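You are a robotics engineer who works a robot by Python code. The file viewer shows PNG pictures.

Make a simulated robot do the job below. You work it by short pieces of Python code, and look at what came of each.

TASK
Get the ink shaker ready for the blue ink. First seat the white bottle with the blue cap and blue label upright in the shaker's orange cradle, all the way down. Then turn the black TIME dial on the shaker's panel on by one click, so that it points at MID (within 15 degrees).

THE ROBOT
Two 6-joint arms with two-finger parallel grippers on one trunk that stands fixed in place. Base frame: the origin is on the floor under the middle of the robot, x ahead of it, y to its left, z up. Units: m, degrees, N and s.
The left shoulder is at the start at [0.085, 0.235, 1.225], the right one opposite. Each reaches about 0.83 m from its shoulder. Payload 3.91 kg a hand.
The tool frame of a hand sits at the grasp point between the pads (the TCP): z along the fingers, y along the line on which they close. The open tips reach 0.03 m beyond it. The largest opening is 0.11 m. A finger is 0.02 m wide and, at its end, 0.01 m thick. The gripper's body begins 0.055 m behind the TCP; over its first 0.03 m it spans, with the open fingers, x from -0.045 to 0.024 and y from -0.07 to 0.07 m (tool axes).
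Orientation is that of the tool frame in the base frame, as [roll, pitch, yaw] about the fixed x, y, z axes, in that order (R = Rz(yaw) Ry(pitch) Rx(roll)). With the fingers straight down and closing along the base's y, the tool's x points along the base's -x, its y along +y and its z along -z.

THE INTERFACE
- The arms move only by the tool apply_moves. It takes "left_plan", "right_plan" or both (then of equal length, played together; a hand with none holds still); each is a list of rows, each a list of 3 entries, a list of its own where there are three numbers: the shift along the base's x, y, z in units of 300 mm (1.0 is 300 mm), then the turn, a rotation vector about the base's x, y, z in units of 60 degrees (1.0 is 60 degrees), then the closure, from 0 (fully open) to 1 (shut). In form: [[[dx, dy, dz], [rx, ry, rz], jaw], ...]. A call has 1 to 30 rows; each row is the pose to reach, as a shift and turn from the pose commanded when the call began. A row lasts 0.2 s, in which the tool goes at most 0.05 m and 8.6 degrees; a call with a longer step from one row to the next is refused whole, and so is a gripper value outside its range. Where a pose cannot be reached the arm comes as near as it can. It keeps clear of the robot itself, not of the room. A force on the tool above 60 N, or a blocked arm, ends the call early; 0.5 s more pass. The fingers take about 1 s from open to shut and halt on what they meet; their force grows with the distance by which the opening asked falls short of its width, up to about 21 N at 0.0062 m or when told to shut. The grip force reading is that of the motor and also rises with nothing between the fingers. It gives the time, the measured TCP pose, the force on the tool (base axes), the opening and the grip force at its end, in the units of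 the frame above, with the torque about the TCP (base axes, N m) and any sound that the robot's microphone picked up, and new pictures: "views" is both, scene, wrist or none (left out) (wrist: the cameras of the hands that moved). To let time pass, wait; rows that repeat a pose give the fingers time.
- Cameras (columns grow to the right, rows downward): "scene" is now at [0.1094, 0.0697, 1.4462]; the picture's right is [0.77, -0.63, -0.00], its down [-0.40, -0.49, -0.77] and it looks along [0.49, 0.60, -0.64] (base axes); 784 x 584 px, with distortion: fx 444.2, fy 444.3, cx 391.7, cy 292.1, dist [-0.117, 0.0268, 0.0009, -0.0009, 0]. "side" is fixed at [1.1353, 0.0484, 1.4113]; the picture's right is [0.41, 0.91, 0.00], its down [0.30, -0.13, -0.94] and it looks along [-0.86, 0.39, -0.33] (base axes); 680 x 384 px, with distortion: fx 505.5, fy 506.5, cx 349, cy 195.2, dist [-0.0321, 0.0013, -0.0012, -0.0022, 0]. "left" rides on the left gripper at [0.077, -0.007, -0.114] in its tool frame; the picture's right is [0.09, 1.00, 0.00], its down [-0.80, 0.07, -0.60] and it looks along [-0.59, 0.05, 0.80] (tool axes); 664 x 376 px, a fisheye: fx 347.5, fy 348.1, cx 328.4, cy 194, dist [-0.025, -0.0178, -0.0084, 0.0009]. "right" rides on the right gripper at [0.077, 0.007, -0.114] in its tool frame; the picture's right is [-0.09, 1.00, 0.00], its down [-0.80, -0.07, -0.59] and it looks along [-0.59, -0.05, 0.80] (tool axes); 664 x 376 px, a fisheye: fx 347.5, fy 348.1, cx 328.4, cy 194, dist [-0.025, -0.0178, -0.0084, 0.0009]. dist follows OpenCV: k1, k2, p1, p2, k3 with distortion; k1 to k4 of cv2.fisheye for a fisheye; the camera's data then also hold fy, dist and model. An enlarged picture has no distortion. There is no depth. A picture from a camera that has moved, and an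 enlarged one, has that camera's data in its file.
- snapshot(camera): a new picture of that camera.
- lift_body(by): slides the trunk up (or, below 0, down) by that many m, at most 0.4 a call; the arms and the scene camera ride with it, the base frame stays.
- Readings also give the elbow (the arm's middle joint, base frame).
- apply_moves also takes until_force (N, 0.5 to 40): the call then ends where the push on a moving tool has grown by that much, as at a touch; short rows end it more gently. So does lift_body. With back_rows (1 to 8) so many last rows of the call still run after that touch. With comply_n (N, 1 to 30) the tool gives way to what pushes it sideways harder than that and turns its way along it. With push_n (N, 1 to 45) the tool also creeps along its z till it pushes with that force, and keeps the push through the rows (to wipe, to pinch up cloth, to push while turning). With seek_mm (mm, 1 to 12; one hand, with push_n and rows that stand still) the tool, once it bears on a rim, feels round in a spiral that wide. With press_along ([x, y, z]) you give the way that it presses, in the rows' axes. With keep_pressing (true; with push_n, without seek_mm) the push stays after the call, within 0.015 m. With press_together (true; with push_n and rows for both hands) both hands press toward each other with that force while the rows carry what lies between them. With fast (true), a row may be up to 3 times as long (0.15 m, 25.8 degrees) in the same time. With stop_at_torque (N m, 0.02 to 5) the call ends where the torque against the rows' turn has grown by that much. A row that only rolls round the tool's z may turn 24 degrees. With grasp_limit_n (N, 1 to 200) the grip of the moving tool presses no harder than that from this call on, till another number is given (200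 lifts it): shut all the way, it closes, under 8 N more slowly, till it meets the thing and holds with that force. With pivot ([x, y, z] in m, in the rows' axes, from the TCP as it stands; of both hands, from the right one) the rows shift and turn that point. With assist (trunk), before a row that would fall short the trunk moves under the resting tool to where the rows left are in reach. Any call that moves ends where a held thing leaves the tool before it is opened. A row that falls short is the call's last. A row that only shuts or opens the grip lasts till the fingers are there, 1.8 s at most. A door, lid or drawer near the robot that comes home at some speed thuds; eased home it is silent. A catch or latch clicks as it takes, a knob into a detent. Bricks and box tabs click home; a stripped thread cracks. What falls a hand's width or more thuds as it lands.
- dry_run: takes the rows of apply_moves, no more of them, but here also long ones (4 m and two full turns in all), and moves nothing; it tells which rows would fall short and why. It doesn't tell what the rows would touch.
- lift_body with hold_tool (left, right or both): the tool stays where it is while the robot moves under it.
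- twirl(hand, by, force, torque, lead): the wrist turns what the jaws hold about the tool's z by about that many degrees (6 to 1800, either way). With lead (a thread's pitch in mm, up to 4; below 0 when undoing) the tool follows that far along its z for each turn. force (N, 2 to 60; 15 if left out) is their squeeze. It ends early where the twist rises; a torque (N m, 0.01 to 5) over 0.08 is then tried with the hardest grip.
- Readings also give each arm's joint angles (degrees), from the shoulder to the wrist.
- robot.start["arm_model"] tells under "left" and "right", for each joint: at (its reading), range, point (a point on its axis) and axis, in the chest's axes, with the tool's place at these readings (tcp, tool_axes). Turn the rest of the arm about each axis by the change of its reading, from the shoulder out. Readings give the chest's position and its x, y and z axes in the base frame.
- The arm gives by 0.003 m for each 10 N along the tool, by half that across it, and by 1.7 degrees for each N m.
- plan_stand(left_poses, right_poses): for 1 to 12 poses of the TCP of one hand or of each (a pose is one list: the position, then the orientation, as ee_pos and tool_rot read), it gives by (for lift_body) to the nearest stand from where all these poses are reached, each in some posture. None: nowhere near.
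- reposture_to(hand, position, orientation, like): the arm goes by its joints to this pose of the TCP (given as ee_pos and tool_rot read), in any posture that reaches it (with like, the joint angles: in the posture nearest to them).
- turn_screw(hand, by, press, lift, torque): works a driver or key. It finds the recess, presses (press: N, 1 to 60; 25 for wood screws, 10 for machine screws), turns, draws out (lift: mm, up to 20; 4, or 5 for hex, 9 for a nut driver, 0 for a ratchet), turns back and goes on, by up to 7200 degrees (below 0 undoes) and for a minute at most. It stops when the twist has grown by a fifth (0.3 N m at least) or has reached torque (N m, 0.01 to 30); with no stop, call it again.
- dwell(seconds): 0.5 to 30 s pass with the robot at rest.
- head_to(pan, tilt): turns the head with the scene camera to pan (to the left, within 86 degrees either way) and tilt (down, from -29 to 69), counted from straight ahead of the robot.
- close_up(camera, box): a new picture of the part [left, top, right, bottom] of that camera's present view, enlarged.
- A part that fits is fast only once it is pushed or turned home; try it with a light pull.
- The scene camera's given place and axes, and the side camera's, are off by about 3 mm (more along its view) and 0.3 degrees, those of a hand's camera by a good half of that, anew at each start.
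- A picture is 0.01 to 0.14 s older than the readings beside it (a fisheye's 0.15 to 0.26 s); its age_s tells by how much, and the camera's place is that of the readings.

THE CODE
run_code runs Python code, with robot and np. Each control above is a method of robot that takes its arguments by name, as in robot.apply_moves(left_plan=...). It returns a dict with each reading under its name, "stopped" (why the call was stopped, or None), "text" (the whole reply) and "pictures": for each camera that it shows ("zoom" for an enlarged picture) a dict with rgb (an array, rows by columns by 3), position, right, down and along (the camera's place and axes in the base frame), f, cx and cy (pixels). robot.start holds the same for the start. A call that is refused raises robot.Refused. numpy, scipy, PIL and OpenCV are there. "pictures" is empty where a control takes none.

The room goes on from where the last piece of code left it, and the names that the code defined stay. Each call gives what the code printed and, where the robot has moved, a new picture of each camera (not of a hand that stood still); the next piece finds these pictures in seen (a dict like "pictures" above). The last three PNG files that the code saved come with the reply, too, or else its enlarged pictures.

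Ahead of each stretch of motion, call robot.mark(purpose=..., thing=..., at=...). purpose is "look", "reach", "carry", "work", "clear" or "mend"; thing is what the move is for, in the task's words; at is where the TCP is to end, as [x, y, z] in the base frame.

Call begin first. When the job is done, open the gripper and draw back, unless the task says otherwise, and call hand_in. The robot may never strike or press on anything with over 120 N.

Request:
begin()

```text
The code runs in /workdir/runs/start0.
t: 0.0
left_ee_pos: [0.33, 0.3857, 1.2754]
left_tool_rot: [-179.9, -0.1, 180.0]
left_force: [-1.1, 0.9, -0.8]
left_wrist_torque: [-0.02, -0.01, 0.0]
left_grip_width: 0.1101
left_finger_force: 0.1
left_joint angles: [17.1, 135.0, 0.0, 117.3, 137.6, -86.4, 23.1]
left_elbow: [0.053, 0.4844, 1.4712]
right_ee_pos: [0.5981, 0.0919, 1.3048]
right_tool_rot: [-179.9, -0.1, 180.0]
right_force: [-0.5, 0.2, -0.4]
right_wrist_torque: [0.0, 0.0, -0.04]
right_grip_width: 0.1101
right_finger_force: 0.1
right_joint angles: [120.0, -8.4, 0.0, 5.3, 27.4, -115.2, 34.0]
right_elbow: [0.3647, -0.0539, 1.3894]
trunk travel left (down, up): [-0.72, 0.22]
chest position: [0.0042, 0.0028, 1.225]
chest axes: [[1.0, 0.0, -0.0036], [0.0, 1.0, -0.0025], [0.0036, 0.0025, 1.0]]
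head pan, tilt: [50.6, 39.3]
at 0 s; pictures: scene, right, left, side
```

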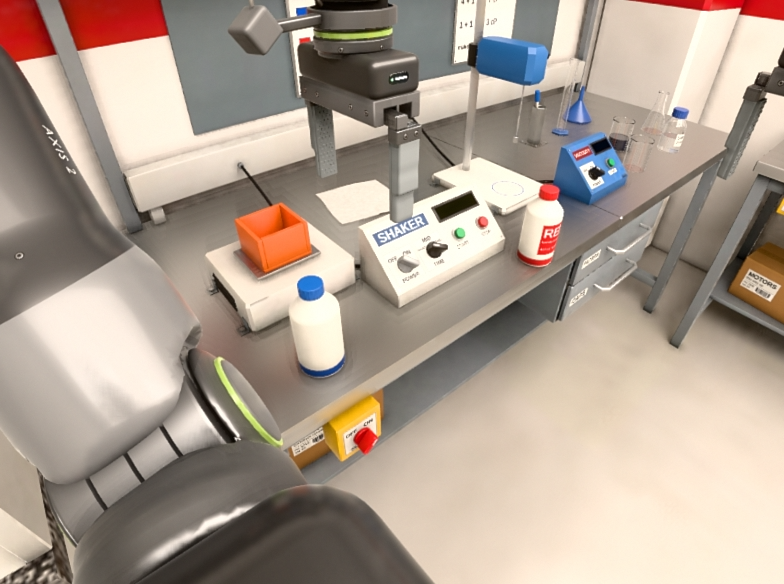

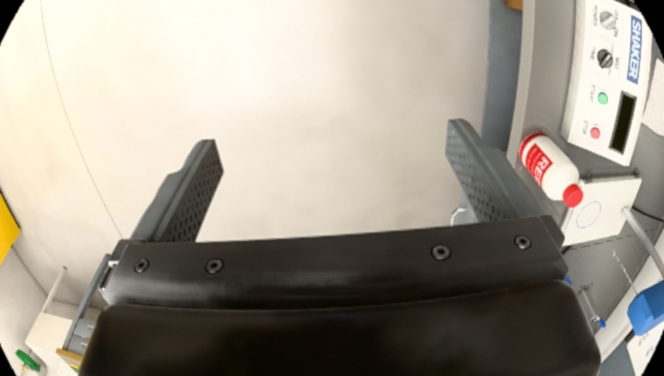

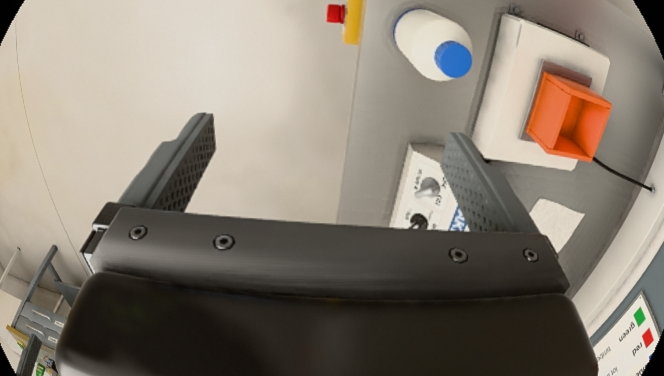

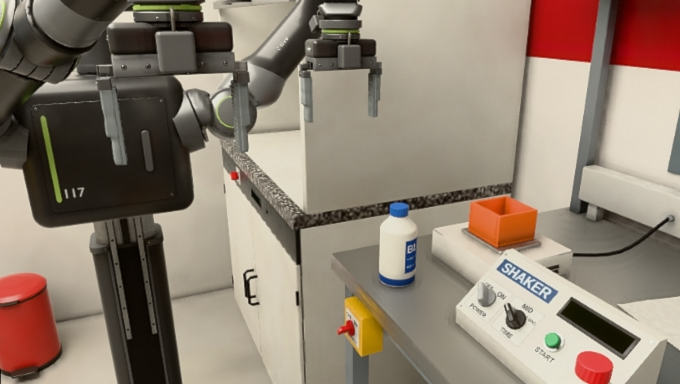

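```python
import json
print(robot.start.keys())
for k,v in robot.start['pictures'].items():
    print(k, {kk:(vv if kk!='rgb' else vv.shape) for kk,vv in v.items()})
print(robot.start['arm_model'])
z1=robot.close_up(camera='scene', box=[190,180,390,390])
z2=robot.close_up(camera='scene', box=[350,180,520,320])
z3=robot.close_up(camera='side', box=[360,180,580,310])
print(z1['text'])
print({k:v for k,v in z1['pictures']['zoom'].items() if k!='rgb'}, z1['pictures']['zoom']['rgb'].shape)
```

```text
dict_keys(['stopped', 'text', 't', 'left_ee_pos', 'left_tool_rot', 'left_force', 'left_wrist_torque', 'left_grip_width', 'left_finger_force', 'left_joint angles', 'left_elbow', 'right_ee_pos', 'right_tool_rot', 'right_force', 'right_wrist_torque', 'right_grip_width', 'right_finger_force', 'right_joint angles', 'right_elbow', 'trunk travel left (down, up)', 'chest position', 'chest axes', 'head pan, tilt', 'pictures', 'arm_model'])
scene {'position': array([0.1094, 0.0697, 1.4462]), 'right': array([ 0.7732, -0.6341, -0.0012]), 'down': array([-0.4045, -0.4918, -0.771 ]), 'along': array([ 0.4884,  0.5967, -0.6368]), 'f': 444.2, 'cx': 391.7, 'cy': 292.1, 'fy': 444.3, 'dist': array([-0.117 ,  0.0268,  0.0009, -0.0009,  0.    ]), 'model': 'radial', 'age_s': 0.04, 'rgb': (584, 784, 3)}
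right {'position': array([0.5198, 0.101 , 1.4182]), 'right': array([ 0.0878,  0.9961, -0.0028]), 'down': array([ 0.8027, -0.0691,  0.5924]), 'along': array([ 0.5899, -0.0543, -0.8056]), 'f': 347.5, 'cx': 328.4, 'cy': 194.0, 'fy': 348.1, 'dist': array([-0.025 , -0.0178, -0.0084,  0.0009]), 'model': 'fisheye', 'age_s': 0.205, 'rgb': (376, 664, 3)}
left {'position': array([0.2522, 0.3787, 1.3884]), 'right': array([-0.0876,  0.9961, -0.001 ]), 'down': array([0.8008, 0.071 , 0.5947]), 'along': array([ 0.5925,  0.0512, -0.804 ]), 'f': 347.5, 'cx': 328.4, 'cy': 194.0, 'fy': 348.1, 'dist': array([-0.025 , -0.0178, -0.0084,  0.0009]), 'model': 'fisheye', 'age_s': 0.203, 'rgb': (376, 664, 3)}
side {'position': array([1.1353, 0.0484, 1.4113]), 'right': array([0.4088, 0.9126, 0.    ]), 'down': array([ 0.3011, -0.1349, -0.944 ]), 'along': array([-0.8615,  0.3859, -0.3299]), 'f': 505.5, 'cx': 349.0, 'cy': 195.2, 'fy': 506.5, 'dist': array([-0.0321,  0.0013, -0.0012, -0.0022,  0.    ]), 'model': 'radial', 'age_s': 0.049, 'rgb': (384, 680, 3)}
{'left': {'at': [17.05, 134.96, 0.0, 117.26, 137.62, -86.39, 23.08], 'range': [[-66.0, 170.0], [-23.0, 147.0], [0.0, 0.0], [2.0, 144.0], [-164.0, 164.0], [-115.0, 115.0], [-172.0, 172.0]], 'point': [[0.0756, 0.1619, 0.0009], [0.0807, 0.2318, 0.0018], [0.0648, 0.3065, 0.0738], [0.0466, 0.4793, 0.2477], [0.1379, 0.455, 0.2571], [0.3191, 0.3779, 0.2455], [0.3194, 0.3781, 0.1905]], 'axis': [[0.0009, -0.9683, -0.2498], [0.955, -0.0733, 0.2874], [0.0, 0.0, 0.0], [0.2547, 0.6989, -0.6683], [-0.9185, 0.391, 0.0589], [-0.392, -0.9199, -0.0061], [-0.0061, -0.0041, 1.0]], 'slides': [False, False, False, False, False, False, False], 'tcp': [0.3202, 0.3786, 0.0555], 'tool_axes': [[-1.0, 0.0001, -0.0061], [0.0001, 1.0, 0.0041], [0.0061, 0.0041, -1.0]]}, 'right':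 {'at': [120.04, -8.35, 0.0, 5.3, 27.35, -115.21, 34.01], 'range': [[-66.0, 170.0], [-23.0, 147.0], [0.0, 0.0], [2.0, 144.0], [-164.0, 164.0], [-115.0, 115.0], [-172.0, 172.0]], 'point': [[0.0756, -0.1681, 0.0], [0.0905, -0.2317, 0.0251], [0.1743, -0.1806, 0.0625], [0.3596, -0.057, 0.1665], [0.4405, -0.0135, 0.1906], [0.5879, 0.086, 0.2758], [0.5882, 0.0862, 0.2208]], 'axis': [[-0.0009, -0.9695, 0.245], [0.5036, -0.2121, -0.8375], [0.0, 0.0, 0.0], [0.3323, -0.8473, 0.4144], [0.7476, 0.5045, 0.432], [0.5593, -0.8289, 0.0], [0.0056, 0.0038, -1.0]], 'slides': [False, False, False, False, False, False, False], 'tcp': [0.589, 0.0867, 0.0858], 'tool_axes': [[-1.0, 0.0, -0.0056], [0.0, 1.0, 0.0038], [0.0056, 0.0038, -1.0]]}}
2.70 times; it has an f, cx and cy of its own
{'position': array([0.1094, 0.0697, 1.4462]), 'right': array([ 0.7732, -0.6341, -0.0012]), 'down': array([-0.4045, -0.4918, -0.771 ]), 'along': array([ 0.4884,  0.5967, -0.6368]), 'f': 1200.3, 'cx': 675.1, 'cy': 312.8, 'age_s': 0.04} (585, 784, 3)
at 0 s; pictures: 002_zoom.png, 003_zoom.png, 004_zoom.png
```

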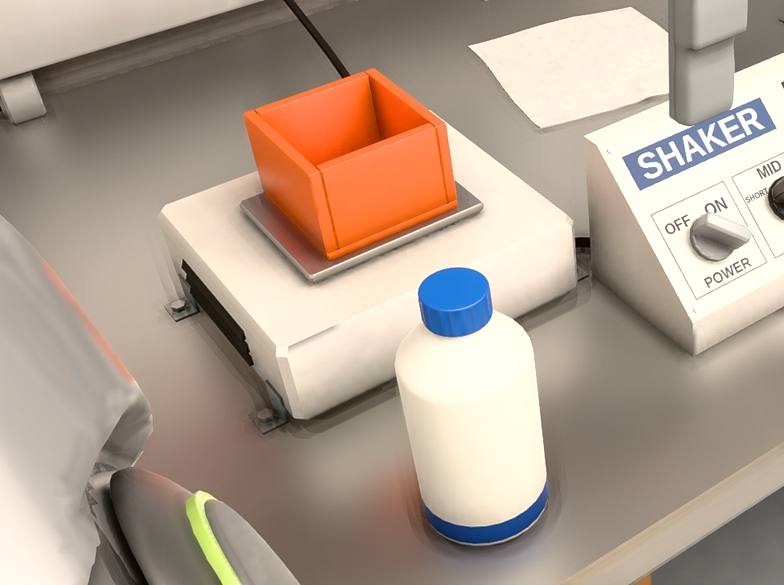

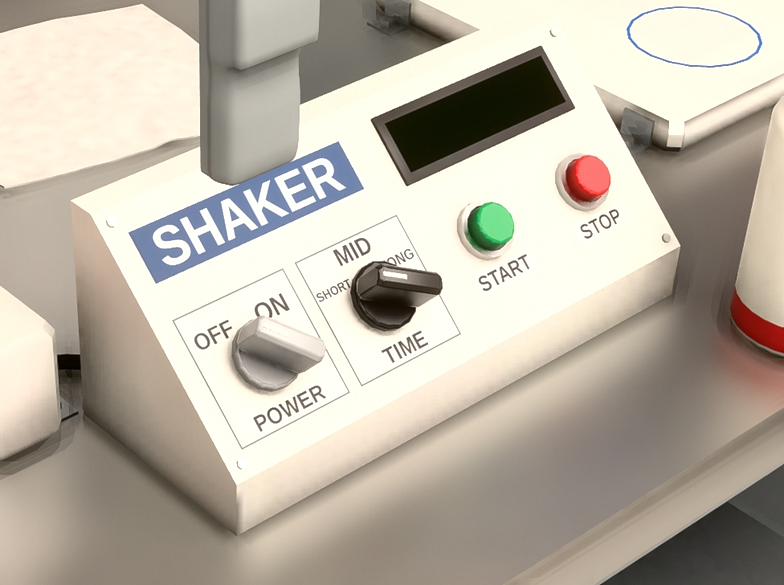

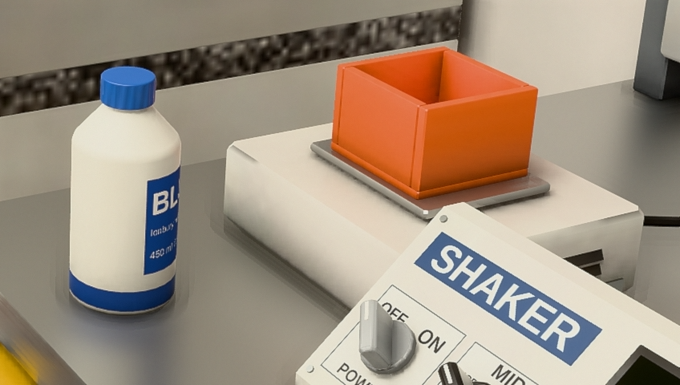

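```python
import cv2
from PIL import Image
Z={}
def zoom(name,cam,box):
    r=robot.close_up(camera=cam, box=box)
    Z[name]=r['pictures']['zoom']
    return Z[name]
def ray(p,u,v):
    if 'dist' in p and p.get('dist') is not None:
        K=np.array([[p['f'],0,p['cx']],[0,p.get('fy',p['f']),p['cy']],[0,0,1.]])
        pt=np.array([[[u,v]]],float)
        if p['model']=='fisheye':
            x,y=cv2.fisheye.undistortPoints(pt,K,np.array(p['dist'],float))[0,0]
        else:
            x,y=cv2.undistortPoints(pt,K,np.array(p['dist'],float))[0,0]
    else:
        x=(u-p['cx'])/p['f']; y=(v-p['cy'])/p['f']
    d=x*np.array(p['right'])+y*np.array(p['down'])+np.array(p['along'])
    return np.array(p['position'],float), d/np.linalg.norm(d)
def tri(*obs):
    A=np.zeros((3,3));b=np.zeros(3);rs=[]
    for p,u,v in obs:
        o,d=ray(p,u,v);M=np.eye(3)-np.outer(d,d);A+=M;b+=M@o;rs.append((o,M))
    X=np.linalg.solve(A,b)
    return X,[round(float(np.linalg.norm(M@(X-o)))*1000,1) for o,M in rs]
def onz(p,u,v,z):
    o,d=ray(p,u,v);return o+d*(z-o[2])/d[2]
def proj(p,X):
    X=np.atleast_2d(np.array(X,float))-np.array(p['position'])
    c=np.stack([X@np.array(p['right']),X@np.array(p['down']),X@np.array(p['along'])],1)
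    if 'dist' in p and p.get('dist') is not None:
        K=np.array([[p['f'],0,p['cx']],[0,p.get('fy',p['f']),p['cy']],[0,0,1.]])
        if p['model']=='fisheye':
            return cv2.fisheye.projectPoints(c[:,None,:],np.zeros(3),np.zeros(3),K,np.array(p['dist'],float))[0][:,0]
        return cv2.projectPoints(c,np.zeros(3),np.zeros(3),K,np.array(p['dist'],float))[0][:,0]
    return np.stack([c[:,0]/c[:,2]*p['f']+p['cx'],c[:,1]/c[:,2]*p['f']+p['cy']],1)
np.set_printoptions(precision=4,suppress=True)
zoom('s_cr','scene',[215,190,335,290])
zoom('d_cr','side',[445,185,560,260])
zoom('l_cr','left',[510,50,630,175])
```

```text
at 0 s; pictures: 005_zoom.png, 006_zoom.png, 007_zoom.png
```

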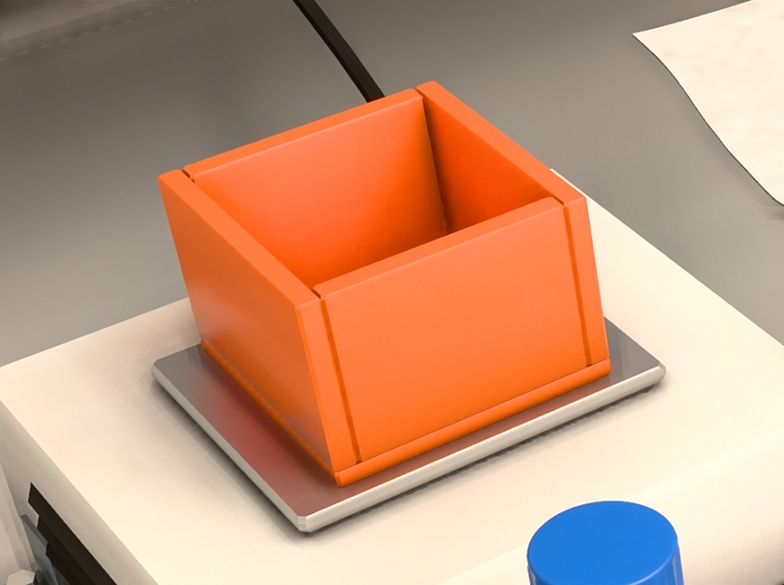

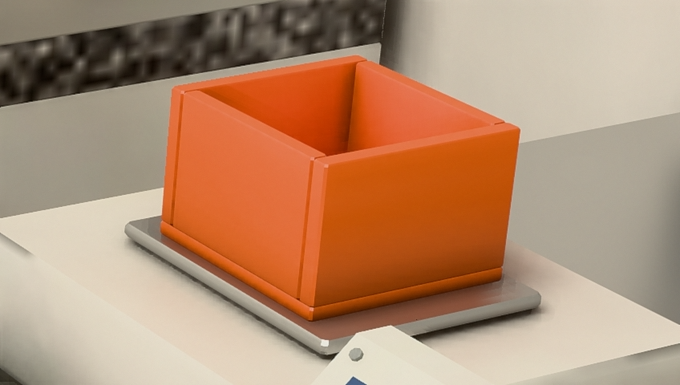

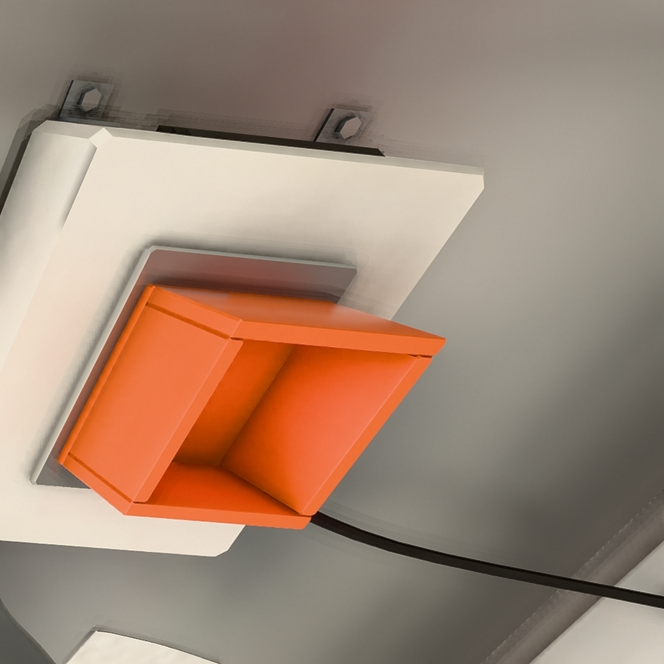

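```python
zoom('s_b','scene',[260,268,380,385])
zoom('d_b','side',[350,195,450,295])
zoom('l_b','left',[380,0,490,95])
```

```text
at 0 s; pictures: 008_zoom.png, 009_zoom.png, 010_zoom.png
```

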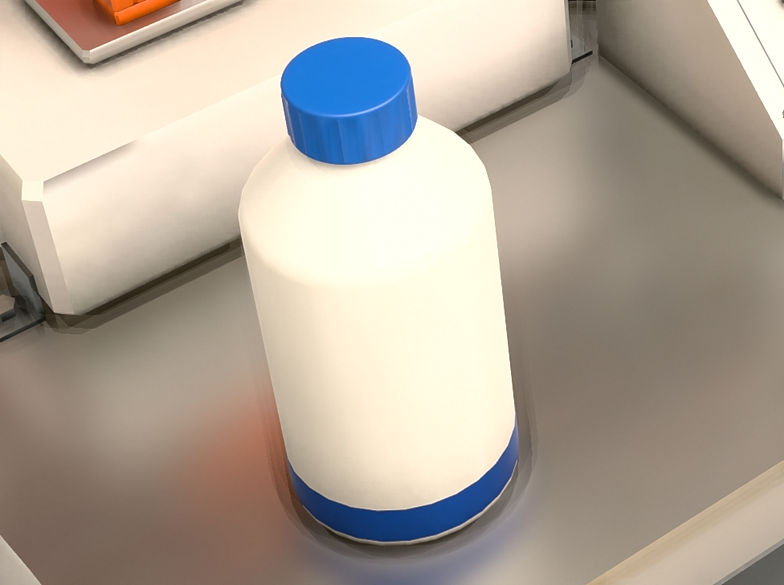

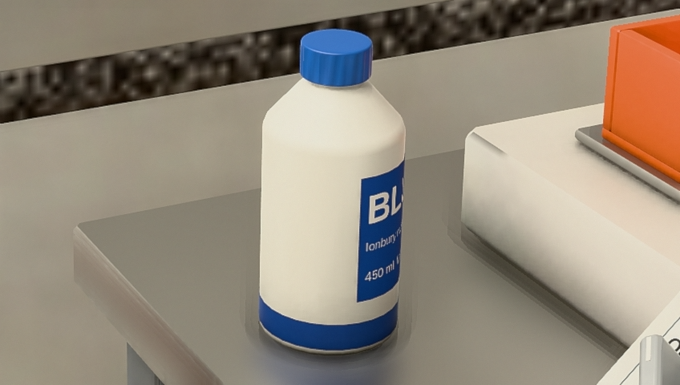

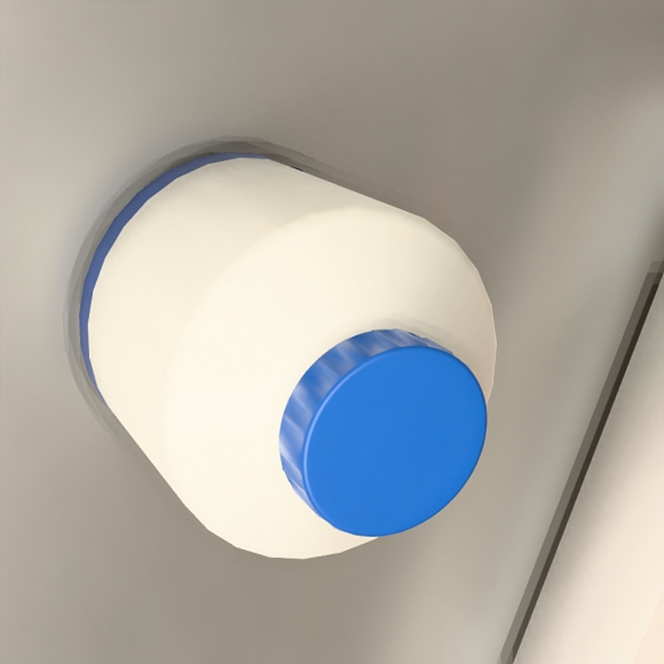

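```python
zoom('s_p','scene',[380,215,480,295])
zoom('d_p','side',[450,260,600,370])
zoom('r_p','right',[560,0,660,150])
```

```text
at 0 s; pictures: 011_zoom.png, 012_zoom.png, 013_zoom.png
```

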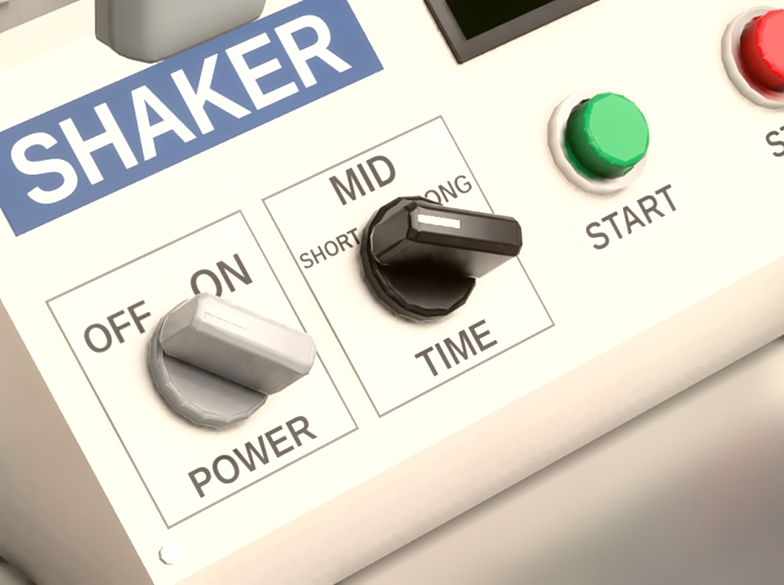

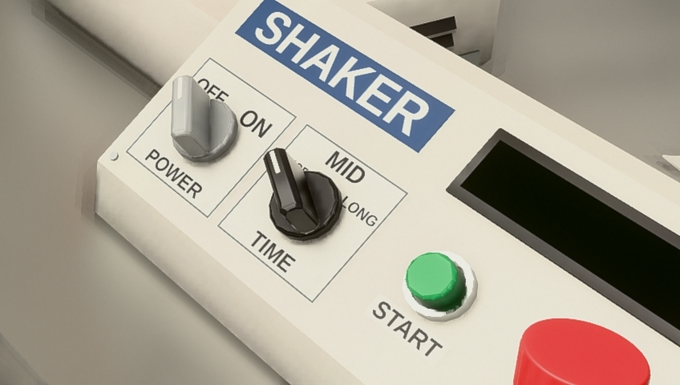

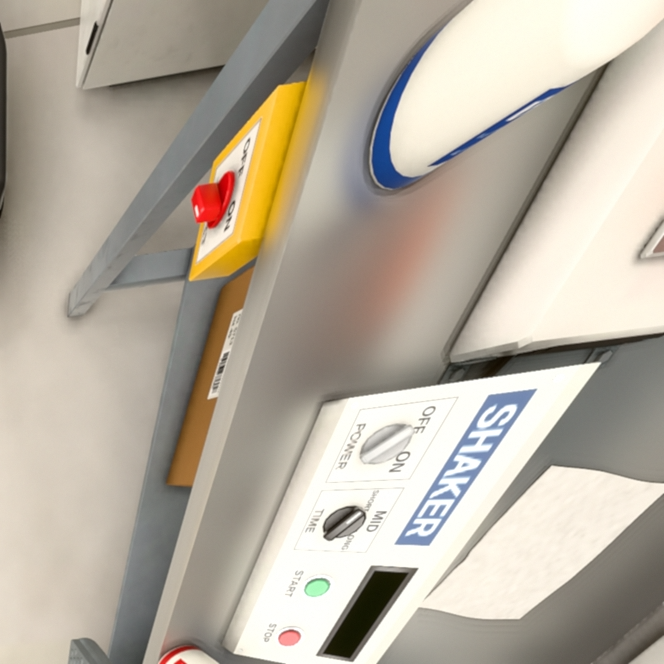

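```python
cs={'--':[(297,306),(173,88),(241,321)],'+-':[(586,196),(326,164),(127,514)],'++':[(434,81),(521,127),(308,528)],'-+':[(158,176),(360,56),(446,339)]}
C={}
for k,(a,b,c) in cs.items():
    X,r=tri((Z['s_cr'],*a),(Z['d_cr'],*b),(Z['l_cr'],*c));C[k]=X;print(k,X,r)
print('centre',np.mean(list(C.values()),0))
print('bottom corners')
print(tri((Z['s_cr'],338,486),(Z['d_cr'],160,234),(Z['l_cr'],148,284)))
print(tri((Z['s_cr'],611,372),(Z['d_cr'],312,321),(Z['l_cr'],58,462)))
print('cap top',tri((Z['s_b'],346.5,79),(Z['d_b'],336,41),(Z['l_b'],395,441)))
print('panel')
P={}
for k,a,b in [('tTL',(263,199),(307,125)),('tTR',(442,116),(408,193)),('tBR',(554,324),(312,302)),('tBL',(380,416),(219,225)),('pTL',(47,301),(210,58)),('pTR',(241,210),(296,117)),('pBR',(358,428),(208,217)),('pBL',(170,527),(126,150)),('shBL',(17,236),(235,33)),('shBR',(383,69),(418,153)),('dispBL',(461,63),(446,190)),('screw',(168,554),(114,157)),('start',(614,128),(432,277))]:
    X,r=tri((Z['s_p'],*a),(Z['d_p'],*b));P[k]=X;print(k,X,r)
print('mark a',tri((Z['s_p'],419,218),(Z['d_p'],271,152)))
print('mark b',tri((Z['s_p'],459,224),(Z['d_p'],278,173)))
```

```text
-- [0.3246 0.6897 1.0436] [3.9, 3.7, 6.6]
+- [0.4205 0.6894 1.0443] [4.2, 3.5, 6.4]
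++ [0.4204 0.7871 1.0439] [4.5, 3.3, 6.3]
-+ [0.3247 0.7873 1.0428] [4.2, 4.3, 7.4]
centre [0.3725 0.7384 1.0436]
bottom corners
(array([0.3243, 0.6894, 0.9783]), [4.1, 3.7, 6.9])
(array([0.4214, 0.6896, 0.9788]), [3.5, 3.7, 6.1])
cap top (array([0.3236, 0.5154, 1.0624]), [3.6, 4.6, 6.5])
panel
tTL [0.5892 0.5933 0.9844] [0.2, 0.2]
tTR [0.6535 0.593  0.9847] [0.4, 0.4]
tBR [0.6532 0.5452 0.9419] [0.2, 0.2]
tBL [0.5893 0.5458 0.9417] [0.7, 0.7]
pTL [0.5173 0.5937 0.9841] [0.6, 0.6]
pTR [0.5815 0.5933 0.9844] [0.4, 0.4]
pBR [0.5815 0.5457 0.9415] [0.7, 0.7]
pBL [0.5172 0.5453 0.942 ] [1.0, 1.0]
shBL [0.5186 0.6071 0.9961] [0.6, 0.6]
shBR [0.6438 0.6067 0.9964] [0.1, 0.1]
dispBL [0.6671 0.6003 0.9925] [0.2, 0.2]
screw [0.5135 0.5414 0.9372] [0.5, 0.5]
start [0.6951 0.5674 0.976 ] [0.3, 0.3]
mark a (array([0.6082, 0.5548, 0.99  ]), [0.2, 0.2])
mark b (array([0.6185, 0.5504, 0.9861]), [0.1, 0.1])
at 0 s; pictures: none, as the robot has not moved
```

```python
print({k:v for k,v in Z['l_cr'].items() if k!='rgb'})
L0=robot.start['pictures']['left']
for k,(a,b,c) in cs.items():
    X,r=tri((Z['s_cr'],*a),(Z['d_cr'],*b));C[k]=X;print(k,X,r,'left proj',proj(Z['l_cr'],X),c, proj(L0,X))
    print('   s+l',tri((Z['s_cr'],*a),(Z['l_cr'],*c)),'d+l',tri((Z['d_cr'],*b),(Z['l_cr'],*c)))
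print('centre',np.mean(list(C.values()),0))
print(tri((Z['s_cr'],338,486),(Z['d_cr'],160,234)))
print(tri((Z['s_cr'],611,372),(Z['d_cr'],312,321)))
X,r=tri((Z['s_b'],346.5,79),(Z['d_b'],336,41));print('cap',X,r,proj(Z['l_b'],X))
print('right proj',{k:proj(Z['r_p'],v)[0] for k,v in P.items()})
```

```text
{'position': array([0.2522, 0.3787, 1.3884]), 'right': array([-0.0876,  0.9961, -0.001 ]), 'down': array([0.8008, 0.071 , 0.5947]), 'along': array([ 0.5925,  0.0512, -0.804 ]), 'f': 762.6, 'cx': -444.4, 'cy': 619.2, 'age_s': 0.203}
-- [0.3284 0.6903 1.0456] [0.9, 0.9] left proj [[244.3462 345.763 ]] (241, 321) [[571.7554  97.2194]]
   s+l (array([0.3176, 0.6667, 1.0612]), [2.6, 2.6]) d+l (array([0.3212, 0.6925, 1.0406]), [4.5, 4.5])
+- [0.4242 0.6891 1.0469] [1.0, 1.0] left proj [[127.7924 534.9852]] (127, 514) [[548.289 161.581]]
   s+l (array([0.4103, 0.6697, 1.0591]), [3.8, 3.8]) d+l (array([0.4174, 0.6921, 1.0418]), [4.2, 4.2])
++ [0.4242 0.7857 1.0466] [1.2, 1.2] left proj [[304.9265 548.9699]] (308, 528) [[591.5314 169.2956]]
   s+l (array([0.4084, 0.7588, 1.0617]), [3.9, 3.9]) d+l (array([0.417 , 0.7907, 1.0413]), [3.9, 3.9])
-+ [0.3287 0.7874 1.0454] [1.3, 1.3] left proj [[449.0742 365.6815]] (446, 339) [[613.6556 112.9205]]
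   s+l (array([0.3157, 0.7515, 1.0655]), [2.3, 2.3]) d+l (array([0.3208, 0.7911, 1.0396]), [5.1, 5.1])
centre [0.3764 0.7381 1.0461]
(array([0.3282, 0.6902, 0.9803]), [0.6, 0.6])
(array([0.4246, 0.6899, 0.9811]), [1.2, 1.2])
cap [0.3277 0.5169 1.0635] [1.7, 1.7] [[408.2411 494.8972]]
right proj {'tTL': array([404.9268, 499.3448]), 'tTR': array([366.5981, 562.6315]), 'tBR': array([295.1929, 558.5615]), 'tBL': array([323.5129, 500.9988]), 'pTL': array([458.6831, 410.9801]), 'pTR': array([410.0999, 490.8546]), 'pBR': array([327.0501, 493.2342]), 'pBL': array([361.9977, 421.6857]), 'shBL': array([488.8171, 409.3187]), 'shBR': array([394.8595, 554.7741]), 'dispBL': array([372.1703, 575.5785]), 'screw': array([355.8876, 418.1179]), 'start': array([318.0757, 597.2826])}
at 0 s; pictures: none, as the robot has not moved
```

```python
zoom('s_f','scene',[290,90,440,235])
zoom('d_f','side',[285,50,400,135])
zoom('d_fr','side',[90,55,270,175])
from scipy.spatial.transform import Rotation as Rot
def Rm(rpy): return Rot.from_euler('xyz',rpy,degrees=True).as_matrix()
S0=robot.start
for hand,zs in [('left',['s_f','d_f']),('right',['d_fr'])]:
    R=Rm(S0[hand+'_tool_rot']);p=np.array(S0[hand+'_ee_pos'])
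    for z in zs:
        im=Z[z]['rgb'].copy()
        for s in (1,-1):
            pts=[p+R@np.array([x,s*y,0.03]) for x,y in [(-.01,.055),(.01,.055),(.01,.065),(-.01,.065)]]
            uv=proj(Z[z],pts);print(hand,z,s,uv.round(1).tolist())
            cv2.polylines(im,[np.round(uv*16).astype(np.int32)],True,(255,0,0),1,cv2.LINE_AA,4)
        Image.fromarray(im).save(z+'.png')
```

```text
left s_f 1 [[287.5, 357.0], [224.2, 377.8], [204.0, 365.1], [266.9, 344.7]]
left s_f -1 [[554.8, 516.2], [487.5, 544.7], [516.0, 562.8], [583.6, 533.4]]
left d_f 1 [[453.0, 308.6], [430.8, 299.9], [453.4, 298.1], [475.9, 306.7]]
left d_f -1 [[186.9, 330.6], [169.0, 321.1], [143.9, 323.1], [161.4, 332.7]]
right d_fr 1 [[504.4, 319.7], [492.3, 306.1], [521.3, 303.3], [534.2, 316.7]]
right d_fr -1 [[144.8, 356.4], [143.8, 340.4], [109.2, 343.8], [109.0, 360.0]]
at 0 s; pictures: s_f.png, d_f.png, d_fr.png
```

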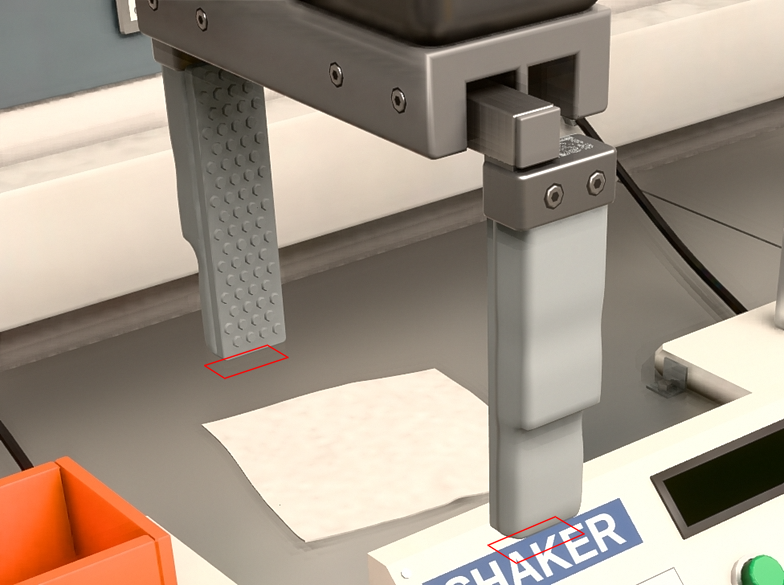

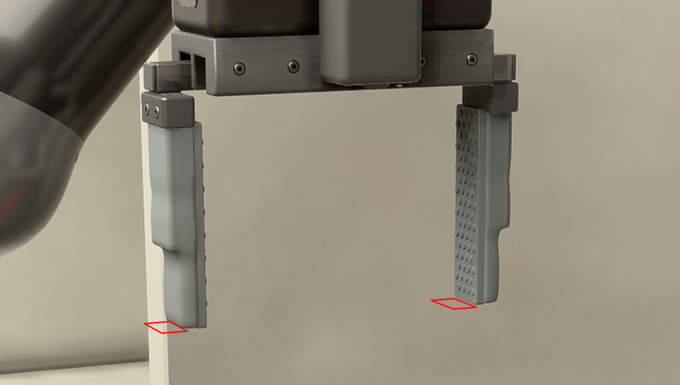

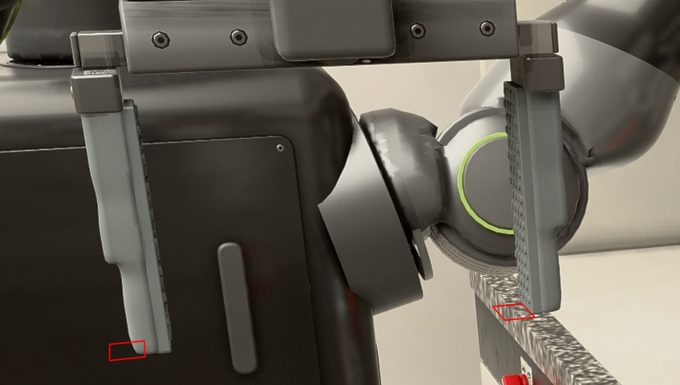

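```python
zoom('l_f1','left',[420,110,500,190])
zoom('l_f2','left',[160,95,240,175])
zoom('l_p','left',[390,135,490,235])
R=Rm(S0['left_tool_rot']);p=np.array(S0['left_ee_pos'])
for z in ['l_f1','l_f2']:
    im=Z[z]['rgb'].copy()
    for s in (1,-1):
        pts=[p+R@np.array([x,s*y,0.03]) for x,y in [(-.01,.055),(.01,.055),(.01,.065),(-.01,.065)]]
        uv=proj(Z[z],pts);print(z,s,uv.round(1).tolist(),Z[z]['f'])
        cv2.polylines(im,[np.round(uv*16).astype(np.int32)],True,(255,0,0),1,cv2.LINE_AA,4)
    Image.fromarray(im).save(z+'.png')
Image.fromarray(Z['l_p']['rgb']).save('l_p.png')
print({k:proj(Z['l_p'],v)[0] for k,v in P.items()})
```

```text
l_f1 1 [[110.7, 518.2], [191.6, 273.7], [334.0, 285.2], [243.5, 528.1]] 2315.0
l_f1 -1 [[-1406.0, 404.8], [-1440.1, 142.2], [-1594.6, 129.8], [-1549.1, 394.1]] 2315.0
l_f2 1 [[1994.1, 625.6], [2074.3, 383.0], [2215.7, 394.4], [2125.8, 635.4]] 2297.1
l_f2 -1 [[489.2, 513.1], [455.3, 252.5], [302.0, 240.2], [347.1, 502.5]] 2297.1
{'tTL': array([330.655 , 556.6753]), 'tTR': array([264.7684, 725.6126]), 'tBR': array([ 74.9645, 612.0666]), 'tBL': array([125.4596, 446.2183]), 'pTL': array([416.9378, 337.2999]), 'pTR': array([339.1315, 534.9019]), 'pBR': array([131.4222, 424.0056]), 'pBL': array([187.5124, 231.4773]), 'shBL': array([484.6409, 374.0065]), 'shBR': array([332.5763, 734.8482]), 'dispBL': array([283.4498, 779.975 ]), 'screw': array([172.3301, 208.8218]), 'start': array([136.9128, 795.9048])}
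at 0 s; pictures: l_f1.png, l_f2.png, l_p.png
```

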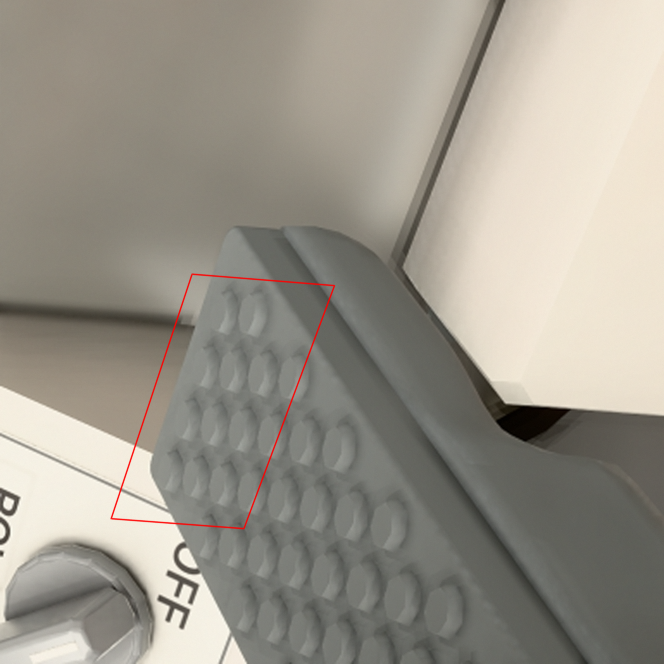

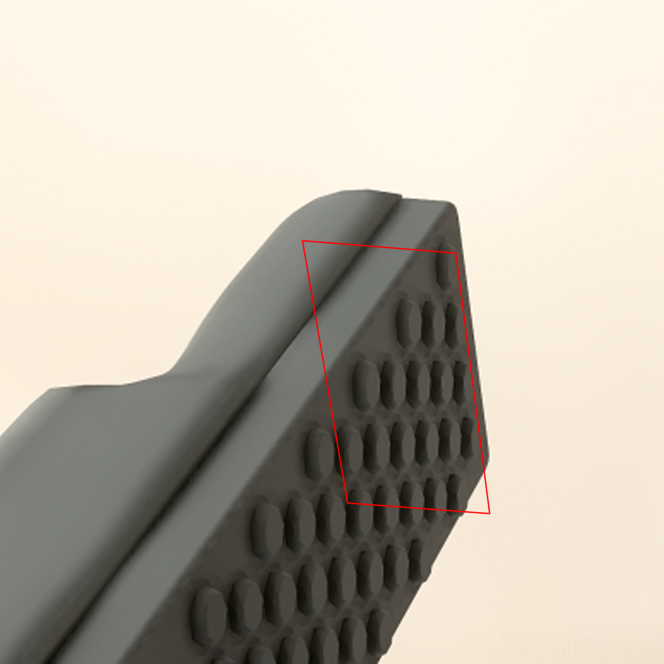

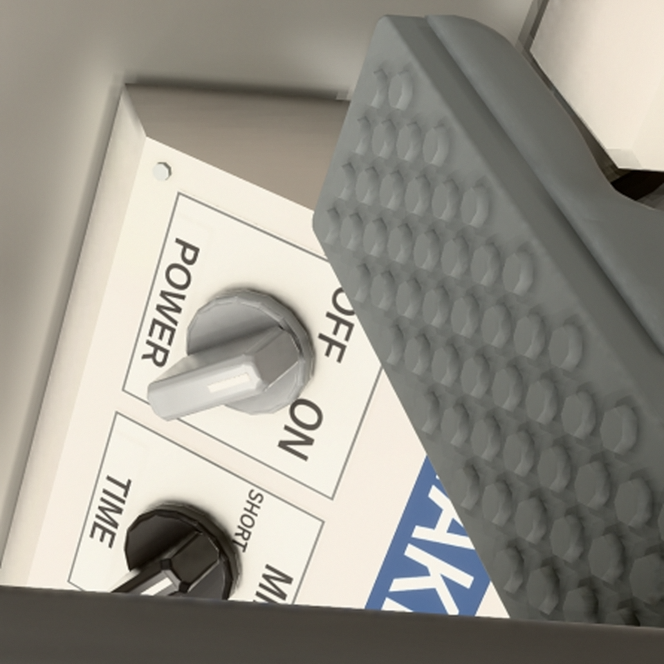

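```python
from scipy.optimize import least_squares
def camof(name): return {'s':'scene','d':'side','l':'left','r':'right'}[name[0]]
OBS=[] # (picname, pointname, u, v, sigma_px)
def add(pt,**kw):
    for k,v in kw.items(): OBS.append((k,pt,v[0],v[1],v[2] if len(v)>2 else 2.5))
for k,(a,b,c) in cs.items(): add('c'+k,s_cr=a+(3,),d_cr=b+(3,),l_cr=c+(3,))
add('cb--',s_cr=(338,486,4),d_cr=(160,234,4),l_cr=(148,284,4))
add('cb+-',s_cr=(611,372,4),d_cr=(312,321,4),l_cr=(58,462,4))
add('cap',s_b=(346.5,79),d_b=(336,41),l_b=(395,441,3))
for k,a,b in [('tTL',(263,199),(307,125)),('tTR',(442,116),(408,193)),('tBR',(554,324),(312,302)),('tBL',(380,416),(219,225)),('pTL',(47,301),(210,58)),('pTR',(241,210),(296,117)),('pBR',(358,428),(208,217)),('pBL',(170,527),(126,150)),('shBL',(17,236),(235,33)),('shBR',(383,69),(418,153)),('dispBL',(461,63),(446,190)),('screw',(168,554),(114,157)),('ma',(419,218),(271,152)),('mb',(459,224),(278,173))]:
    add(k,s_p=a+(1.5,),d_p=b+(1.5,))
add('tTL',l_p=(324,520,1.5),r_p=(403,488,1.5));add('tBL',l_p=(116,412,1.5),r_p=(323,490,1.5));add('pTR',l_p=(333,498,1.5),r_p=(409,479,1.5));add('pBR',l_p=(122,390,1.5),r_p=(327,482,1.5));add('pBL',l_p=(178,193,1.5),r_p=(360,409,1.5));add('screw',l_p=(163,171,1.5))
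add('pTL',r_p=(457,398,1.5));add('tTR',r_p=(366,552,1.5));add('tBR',r_p=(295,549,1.5));add('shBR',r_p=(395,544,1.5));add('shBL',r_p=(487,395,1.5));add('dispBL',r_p=(372,566,1.5))
# finger tips: (hand, sx, sy, inner/outer)
FOBS=[('s_f','left',-1,1,0,286,342,4),('s_f','left',1,1,0,226,359,4),('s_f','left',1,-1,0,490,528,5),('s_f','left',-1,-1,1,583,513,7),('s_f','left',1,-1,1,511,541,7),
('d_f','left',-1,1,0,477,304,2.5),('d_f','left',1,1,0,455,297,2.5),('d_f','left',-1,-1,0,207,327,2.5),('d_f','left',-1,1,1,498,302,5),('d_f','left',-1,-1,1,183,329,5),
('d_fr','right',-1,1,0,532,313,3),('d_fr','right',-1,-1,0,171,352,3),('d_fr','right',-1,1,1,561,310,5),('d_fr','right',-1,-1,1,135,354,5),
('l_f1','left',1,1,0,229,224,6),('l_f1','left',-1,1,0,149,469,6),('l_f2','left',1,-1,0,456,202,6),('l_f2','left',-1,-1,0,490,461,6)]
cams=['scene','side','left','right']
def corr(p,c):
    q=dict(p);B=np.stack([p['right'],p['down'],p['along']],1)
    q['position']=np.array(p['position'])+B@c[:3]
    B2=B@Rot.from_rotvec(c[3:]).as_matrix()
    q['right'],q['down'],q['along']=B2.T
    return q
sig={'scene':[.003,.003,.005]+[np.radians(.3)]*3,'side':[.003,.003,.005]+[np.radians(.3)]*3,'left':[.0018,.0018,.003]+[np.radians(.18)]*3,'right':[.0018,.0018,.003]+[np.radians(.18)]*3}
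PTS={};CC={}
def bundle():
    names=sorted({o[1] for o in OBS})
    X0=[tri(*[(Z[o[0]],o[2],o[3]) for o in OBS if o[1]==n])[0] for n in names]
    def res(x):
        cc={c:x[6*i:6*i+6] for i,c in enumerate(cams)};fy,fz,fx=x[24:27];Xs=x[27:].reshape(-1,3)
        pc={k:corr(Z[k],cc[camof(k)]) for k in {o[0] for o in OBS}|{o[0] for o in FOBS}}
        r=[]
        for k,n,u,v,s in OBS: r+=list((proj(pc[k],Xs[names.index(n)])[0]-[u,v])/s)
        for k,h,sx,sy,io,u,v,s in FOBS:
            X=np.array(S0[h+'_ee_pos'])+Rm(S0[h+'_tool_rot'])@np.array([sx*(.01+fx),sy*(.065 if io else .055+fy),.03+fz])
            r+=list((proj(pc[k],X)[0]-[u,v])/s)
        for c in cams: r+=list(cc[c]/sig[c])
        r+=[(fy-.001)/.001,fz/.0007,fx/.0005]
        return np.array(r)
    s=least_squares(res,np.r_[np.zeros(27),np.ravel(X0)],x_scale=1e-3)
    cov=np.linalg.inv(s.jac.T@s.jac);sd=np.sqrt(np.diag(cov))
    print('chi2',2*s.cost,len(s.fun)-len(s.x),'finger',s.x[24:27])
    for i,c in enumerate(cams):
        CC[c]=s.x[6*i:6*i+6];print(c,CC[c][:3]*1000,np.degrees(CC[c][3:]))
    for i,n in enumerate(names):
        PTS[n]=s.x[27+3*i:30+3*i];print(n,PTS[n],sd[27+3*i:30+3*i]*1000)
bundle()
cr=np.mean([PTS['c'+k] for k in cs],0);print('cradle',cr)
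```

```text
chi2 34.8385599933877 105 finger [ 0.0008  0.0002 -0.0002]
scene [ 1.2777  3.4715 -3.9915] [-0.2341 -0.1852  0.0725]
side [-4.5972  1.1209 -2.1553] [-0.0672 -0.2669 -0.0509]
left [-1.3649  3.1911  1.8157] [ 0.0406 -0.0078  0.0603]
right [-0.8364  2.3282  1.1164] [-0.1216 -0.1157  0.1898]
c++ [0.4181 0.7807 1.0437] [1.1262 1.9278 1.5931]
c+- [0.4184 0.6837 1.044 ] [1.0482 1.5861 1.4808]
c-+ [0.3228 0.7808 1.0427] [1.1413 2.049  1.6411]
c-- [0.3227 0.684  1.0433] [1.0308 1.6786 1.5429]
cap [0.3222 0.5109 1.0609] [0.7457 0.9489 1.3834]
cb+- [0.419  0.6844 0.978 ] [1.3098 1.9149 1.8659]
cb-- [0.3223 0.6843 0.9777] [1.2761 2.0132 1.966 ]
dispBL [0.662  0.5962 0.9885] [1.1571 1.2835 1.3853]
ma [0.6031 0.5503 0.9863] [1.0819 1.1249 1.3063]
mb [0.6134 0.546  0.9823] [1.1029 1.1291 1.316 ]
pBL [0.5118 0.5403 0.9382] [0.9353 1.0206 1.3542]
pBR [0.5762 0.5408 0.9377] [1.0358 1.0745 1.369 ]
pTL [0.5121 0.5887 0.9805] [0.9408 1.1707 1.3158]
pTR [0.5762 0.5888 0.9806] [1.0059 1.1271 1.3148]
screw [0.5081 0.5365 0.9336] [0.9478 1.0215 1.3742]
shBL [0.5133 0.6021 0.9925] [0.9375 1.1941 1.3036]
shBR [0.6386 0.6025 0.9926] [1.1152 1.2709 1.3656]
tBL [0.584  0.5408 0.9378] [1.0488 1.0816 1.3717]
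tBR [0.6482 0.541  0.9377] [1.1765 1.204  1.422 ]
tTL [0.5839 0.5888 0.9805] [1.0188 1.1332 1.3185]
tTR [0.6483 0.5887 0.9806] [1.1396 1.2597 1.3813]
cradle [0.3705 0.7323 1.0434]
at 0 s; pictures: none, as the robot has not moved
```

```python
def ZC(n): return corr(Z[n],CC[camof(n)])
cap=PTS['cap']
def silr(n,u,v,c=cap):
    o,d=ray(ZC(n),u,v);t=((c-o)[:2]@d[:2])/(d[:2]@d[:2]);X=o+t*d
    return round(float(np.linalg.norm((X-c)[:2])),4),round(float(X[2]),4)
print('body side',[silr('d_b',*a) for a in [(262,130),(406,130),(260,220),(402,220),(259,318),(397,325)]])
print('body scene',[silr('s_b',*a) for a in [(239,212),(492,190),(289,470),(518,450)]])
print('cap side',[silr('d_b',*a) for a in [(301,42),(372,42),(300,73),(371,76)]])
print('cap scene',[silr('s_b',*a) for a in [(281,88),(412,72),(289,135),(418,115)]])
# bottom front
for n,u,v in [('d_b',326,354),('s_b',405,545)]:
    o,d=ray(ZC(n),u,v);t=(np.linalg.norm((cap-o)[:2])-0.034)/np.linalg.norm(d[:2]);print('bottom',o+t*d)
print('inner corners')
for n,u,v in [('s_cr',194,179),('s_cr',421,97),('s_cr',553,196),('s_cr',313,287),('l_cr',245,340),('l_cr',419,356),('l_cr',303,514),('l_cr',148,502)]:
    print(n,onz(ZC(n),u,v,1.0434))
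print('floor corner',tri((ZC('l_cr'),221,466),(dict(position=[0.4105,0.7727,2],right=[1,0,0],down=[0,-1,0],along=[0,0,-1],f=1,cx=0,cy=0),0,0)))
print('panel box table corners', tri((ZC('l_p'),126,84),(corr(z2['pictures']['zoom'],CC['scene']),239,534)))
pp=np.array([PTS[k] for k in ['tTL','tTR','tBR','tBL','pTL','pTR','pBR','pBL','shBL','shBR','dispBL']])
pc=pp.mean(0);U,S_,Vt=np.linalg.svd(pp-pc);nrm=Vt[2]*np.sign(Vt[2][2]);print('normal',nrm,np.degrees(np.arccos(nrm[2])))
tc=np.mean([PTS[k] for k in ['tTL','tTR','tBR','tBL']],0);print('box centre',tc)
ex=np.array([1.,0,0]);ex-=nrm*(ex@nrm);ex/=np.linalg.norm(ex);ey=np.cross(nrm,ex)
def pl(X): return np.array([(X-tc)@ex,(X-tc)@ey,(X-tc)@nrm])
print(pl(PTS['ma']),pl(PTS['mb']))
zoom('s_k','scene',[418,232,456,266])
zoom('d_k','side',[492,292,542,342])
zoom('r_k','right',[585,38,625,78])
```

```text
body side [(0.0369, 1.011), (0.0377, 1.0143), (0.0369, 0.9591), (0.0379, 0.9629), (0.0363, 0.9005), (0.0379, 0.9005)]
body scene [(0.0358, 1.0202), (0.0376, 1.0134), (0.0369, 0.9085), (0.037, 0.8984)]
cap side [(0.0178, 1.0604), (0.0184, 1.0618), (0.0179, 1.0433), (0.0186, 1.0432)]
cap scene [(0.0178, 1.0613), (0.0188, 1.0602), (0.018, 1.0442), (0.0188, 1.0444)]
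bottom [0.3519 0.4943 0.8991]
bottom [0.3037 0.482  0.8987]
inner corners
s_cr [0.3303 0.7706 1.0434]
s_cr [0.4098 0.7724 1.0434]
s_cr [0.4111 0.6904 1.0434]
s_cr [0.3308 0.6904 1.0434]
l_cr [0.3304 0.6905 1.0434]
l_cr [0.3303 0.7726 1.0434]
l_cr [0.4104 0.7741 1.0434]
l_cr [0.4107 0.6915 1.0434]
floor corner (array([0.4107, 0.7726, 0.9861]), [0.2, 0.2])
panel box table corners (array([0.5021, 0.5318, 0.8985]), [0.5, 0.5])
normal [-0.0002 -0.666   0.7459] 41.76204157285232
box centre [0.6161 0.5648 0.9592]
[-0.013   0.0072  0.03  ] [-0.0027  0.0013  0.0298]
at 0 s; pictures: 020_zoom.png, 021_zoom.png, 022_zoom.png
```

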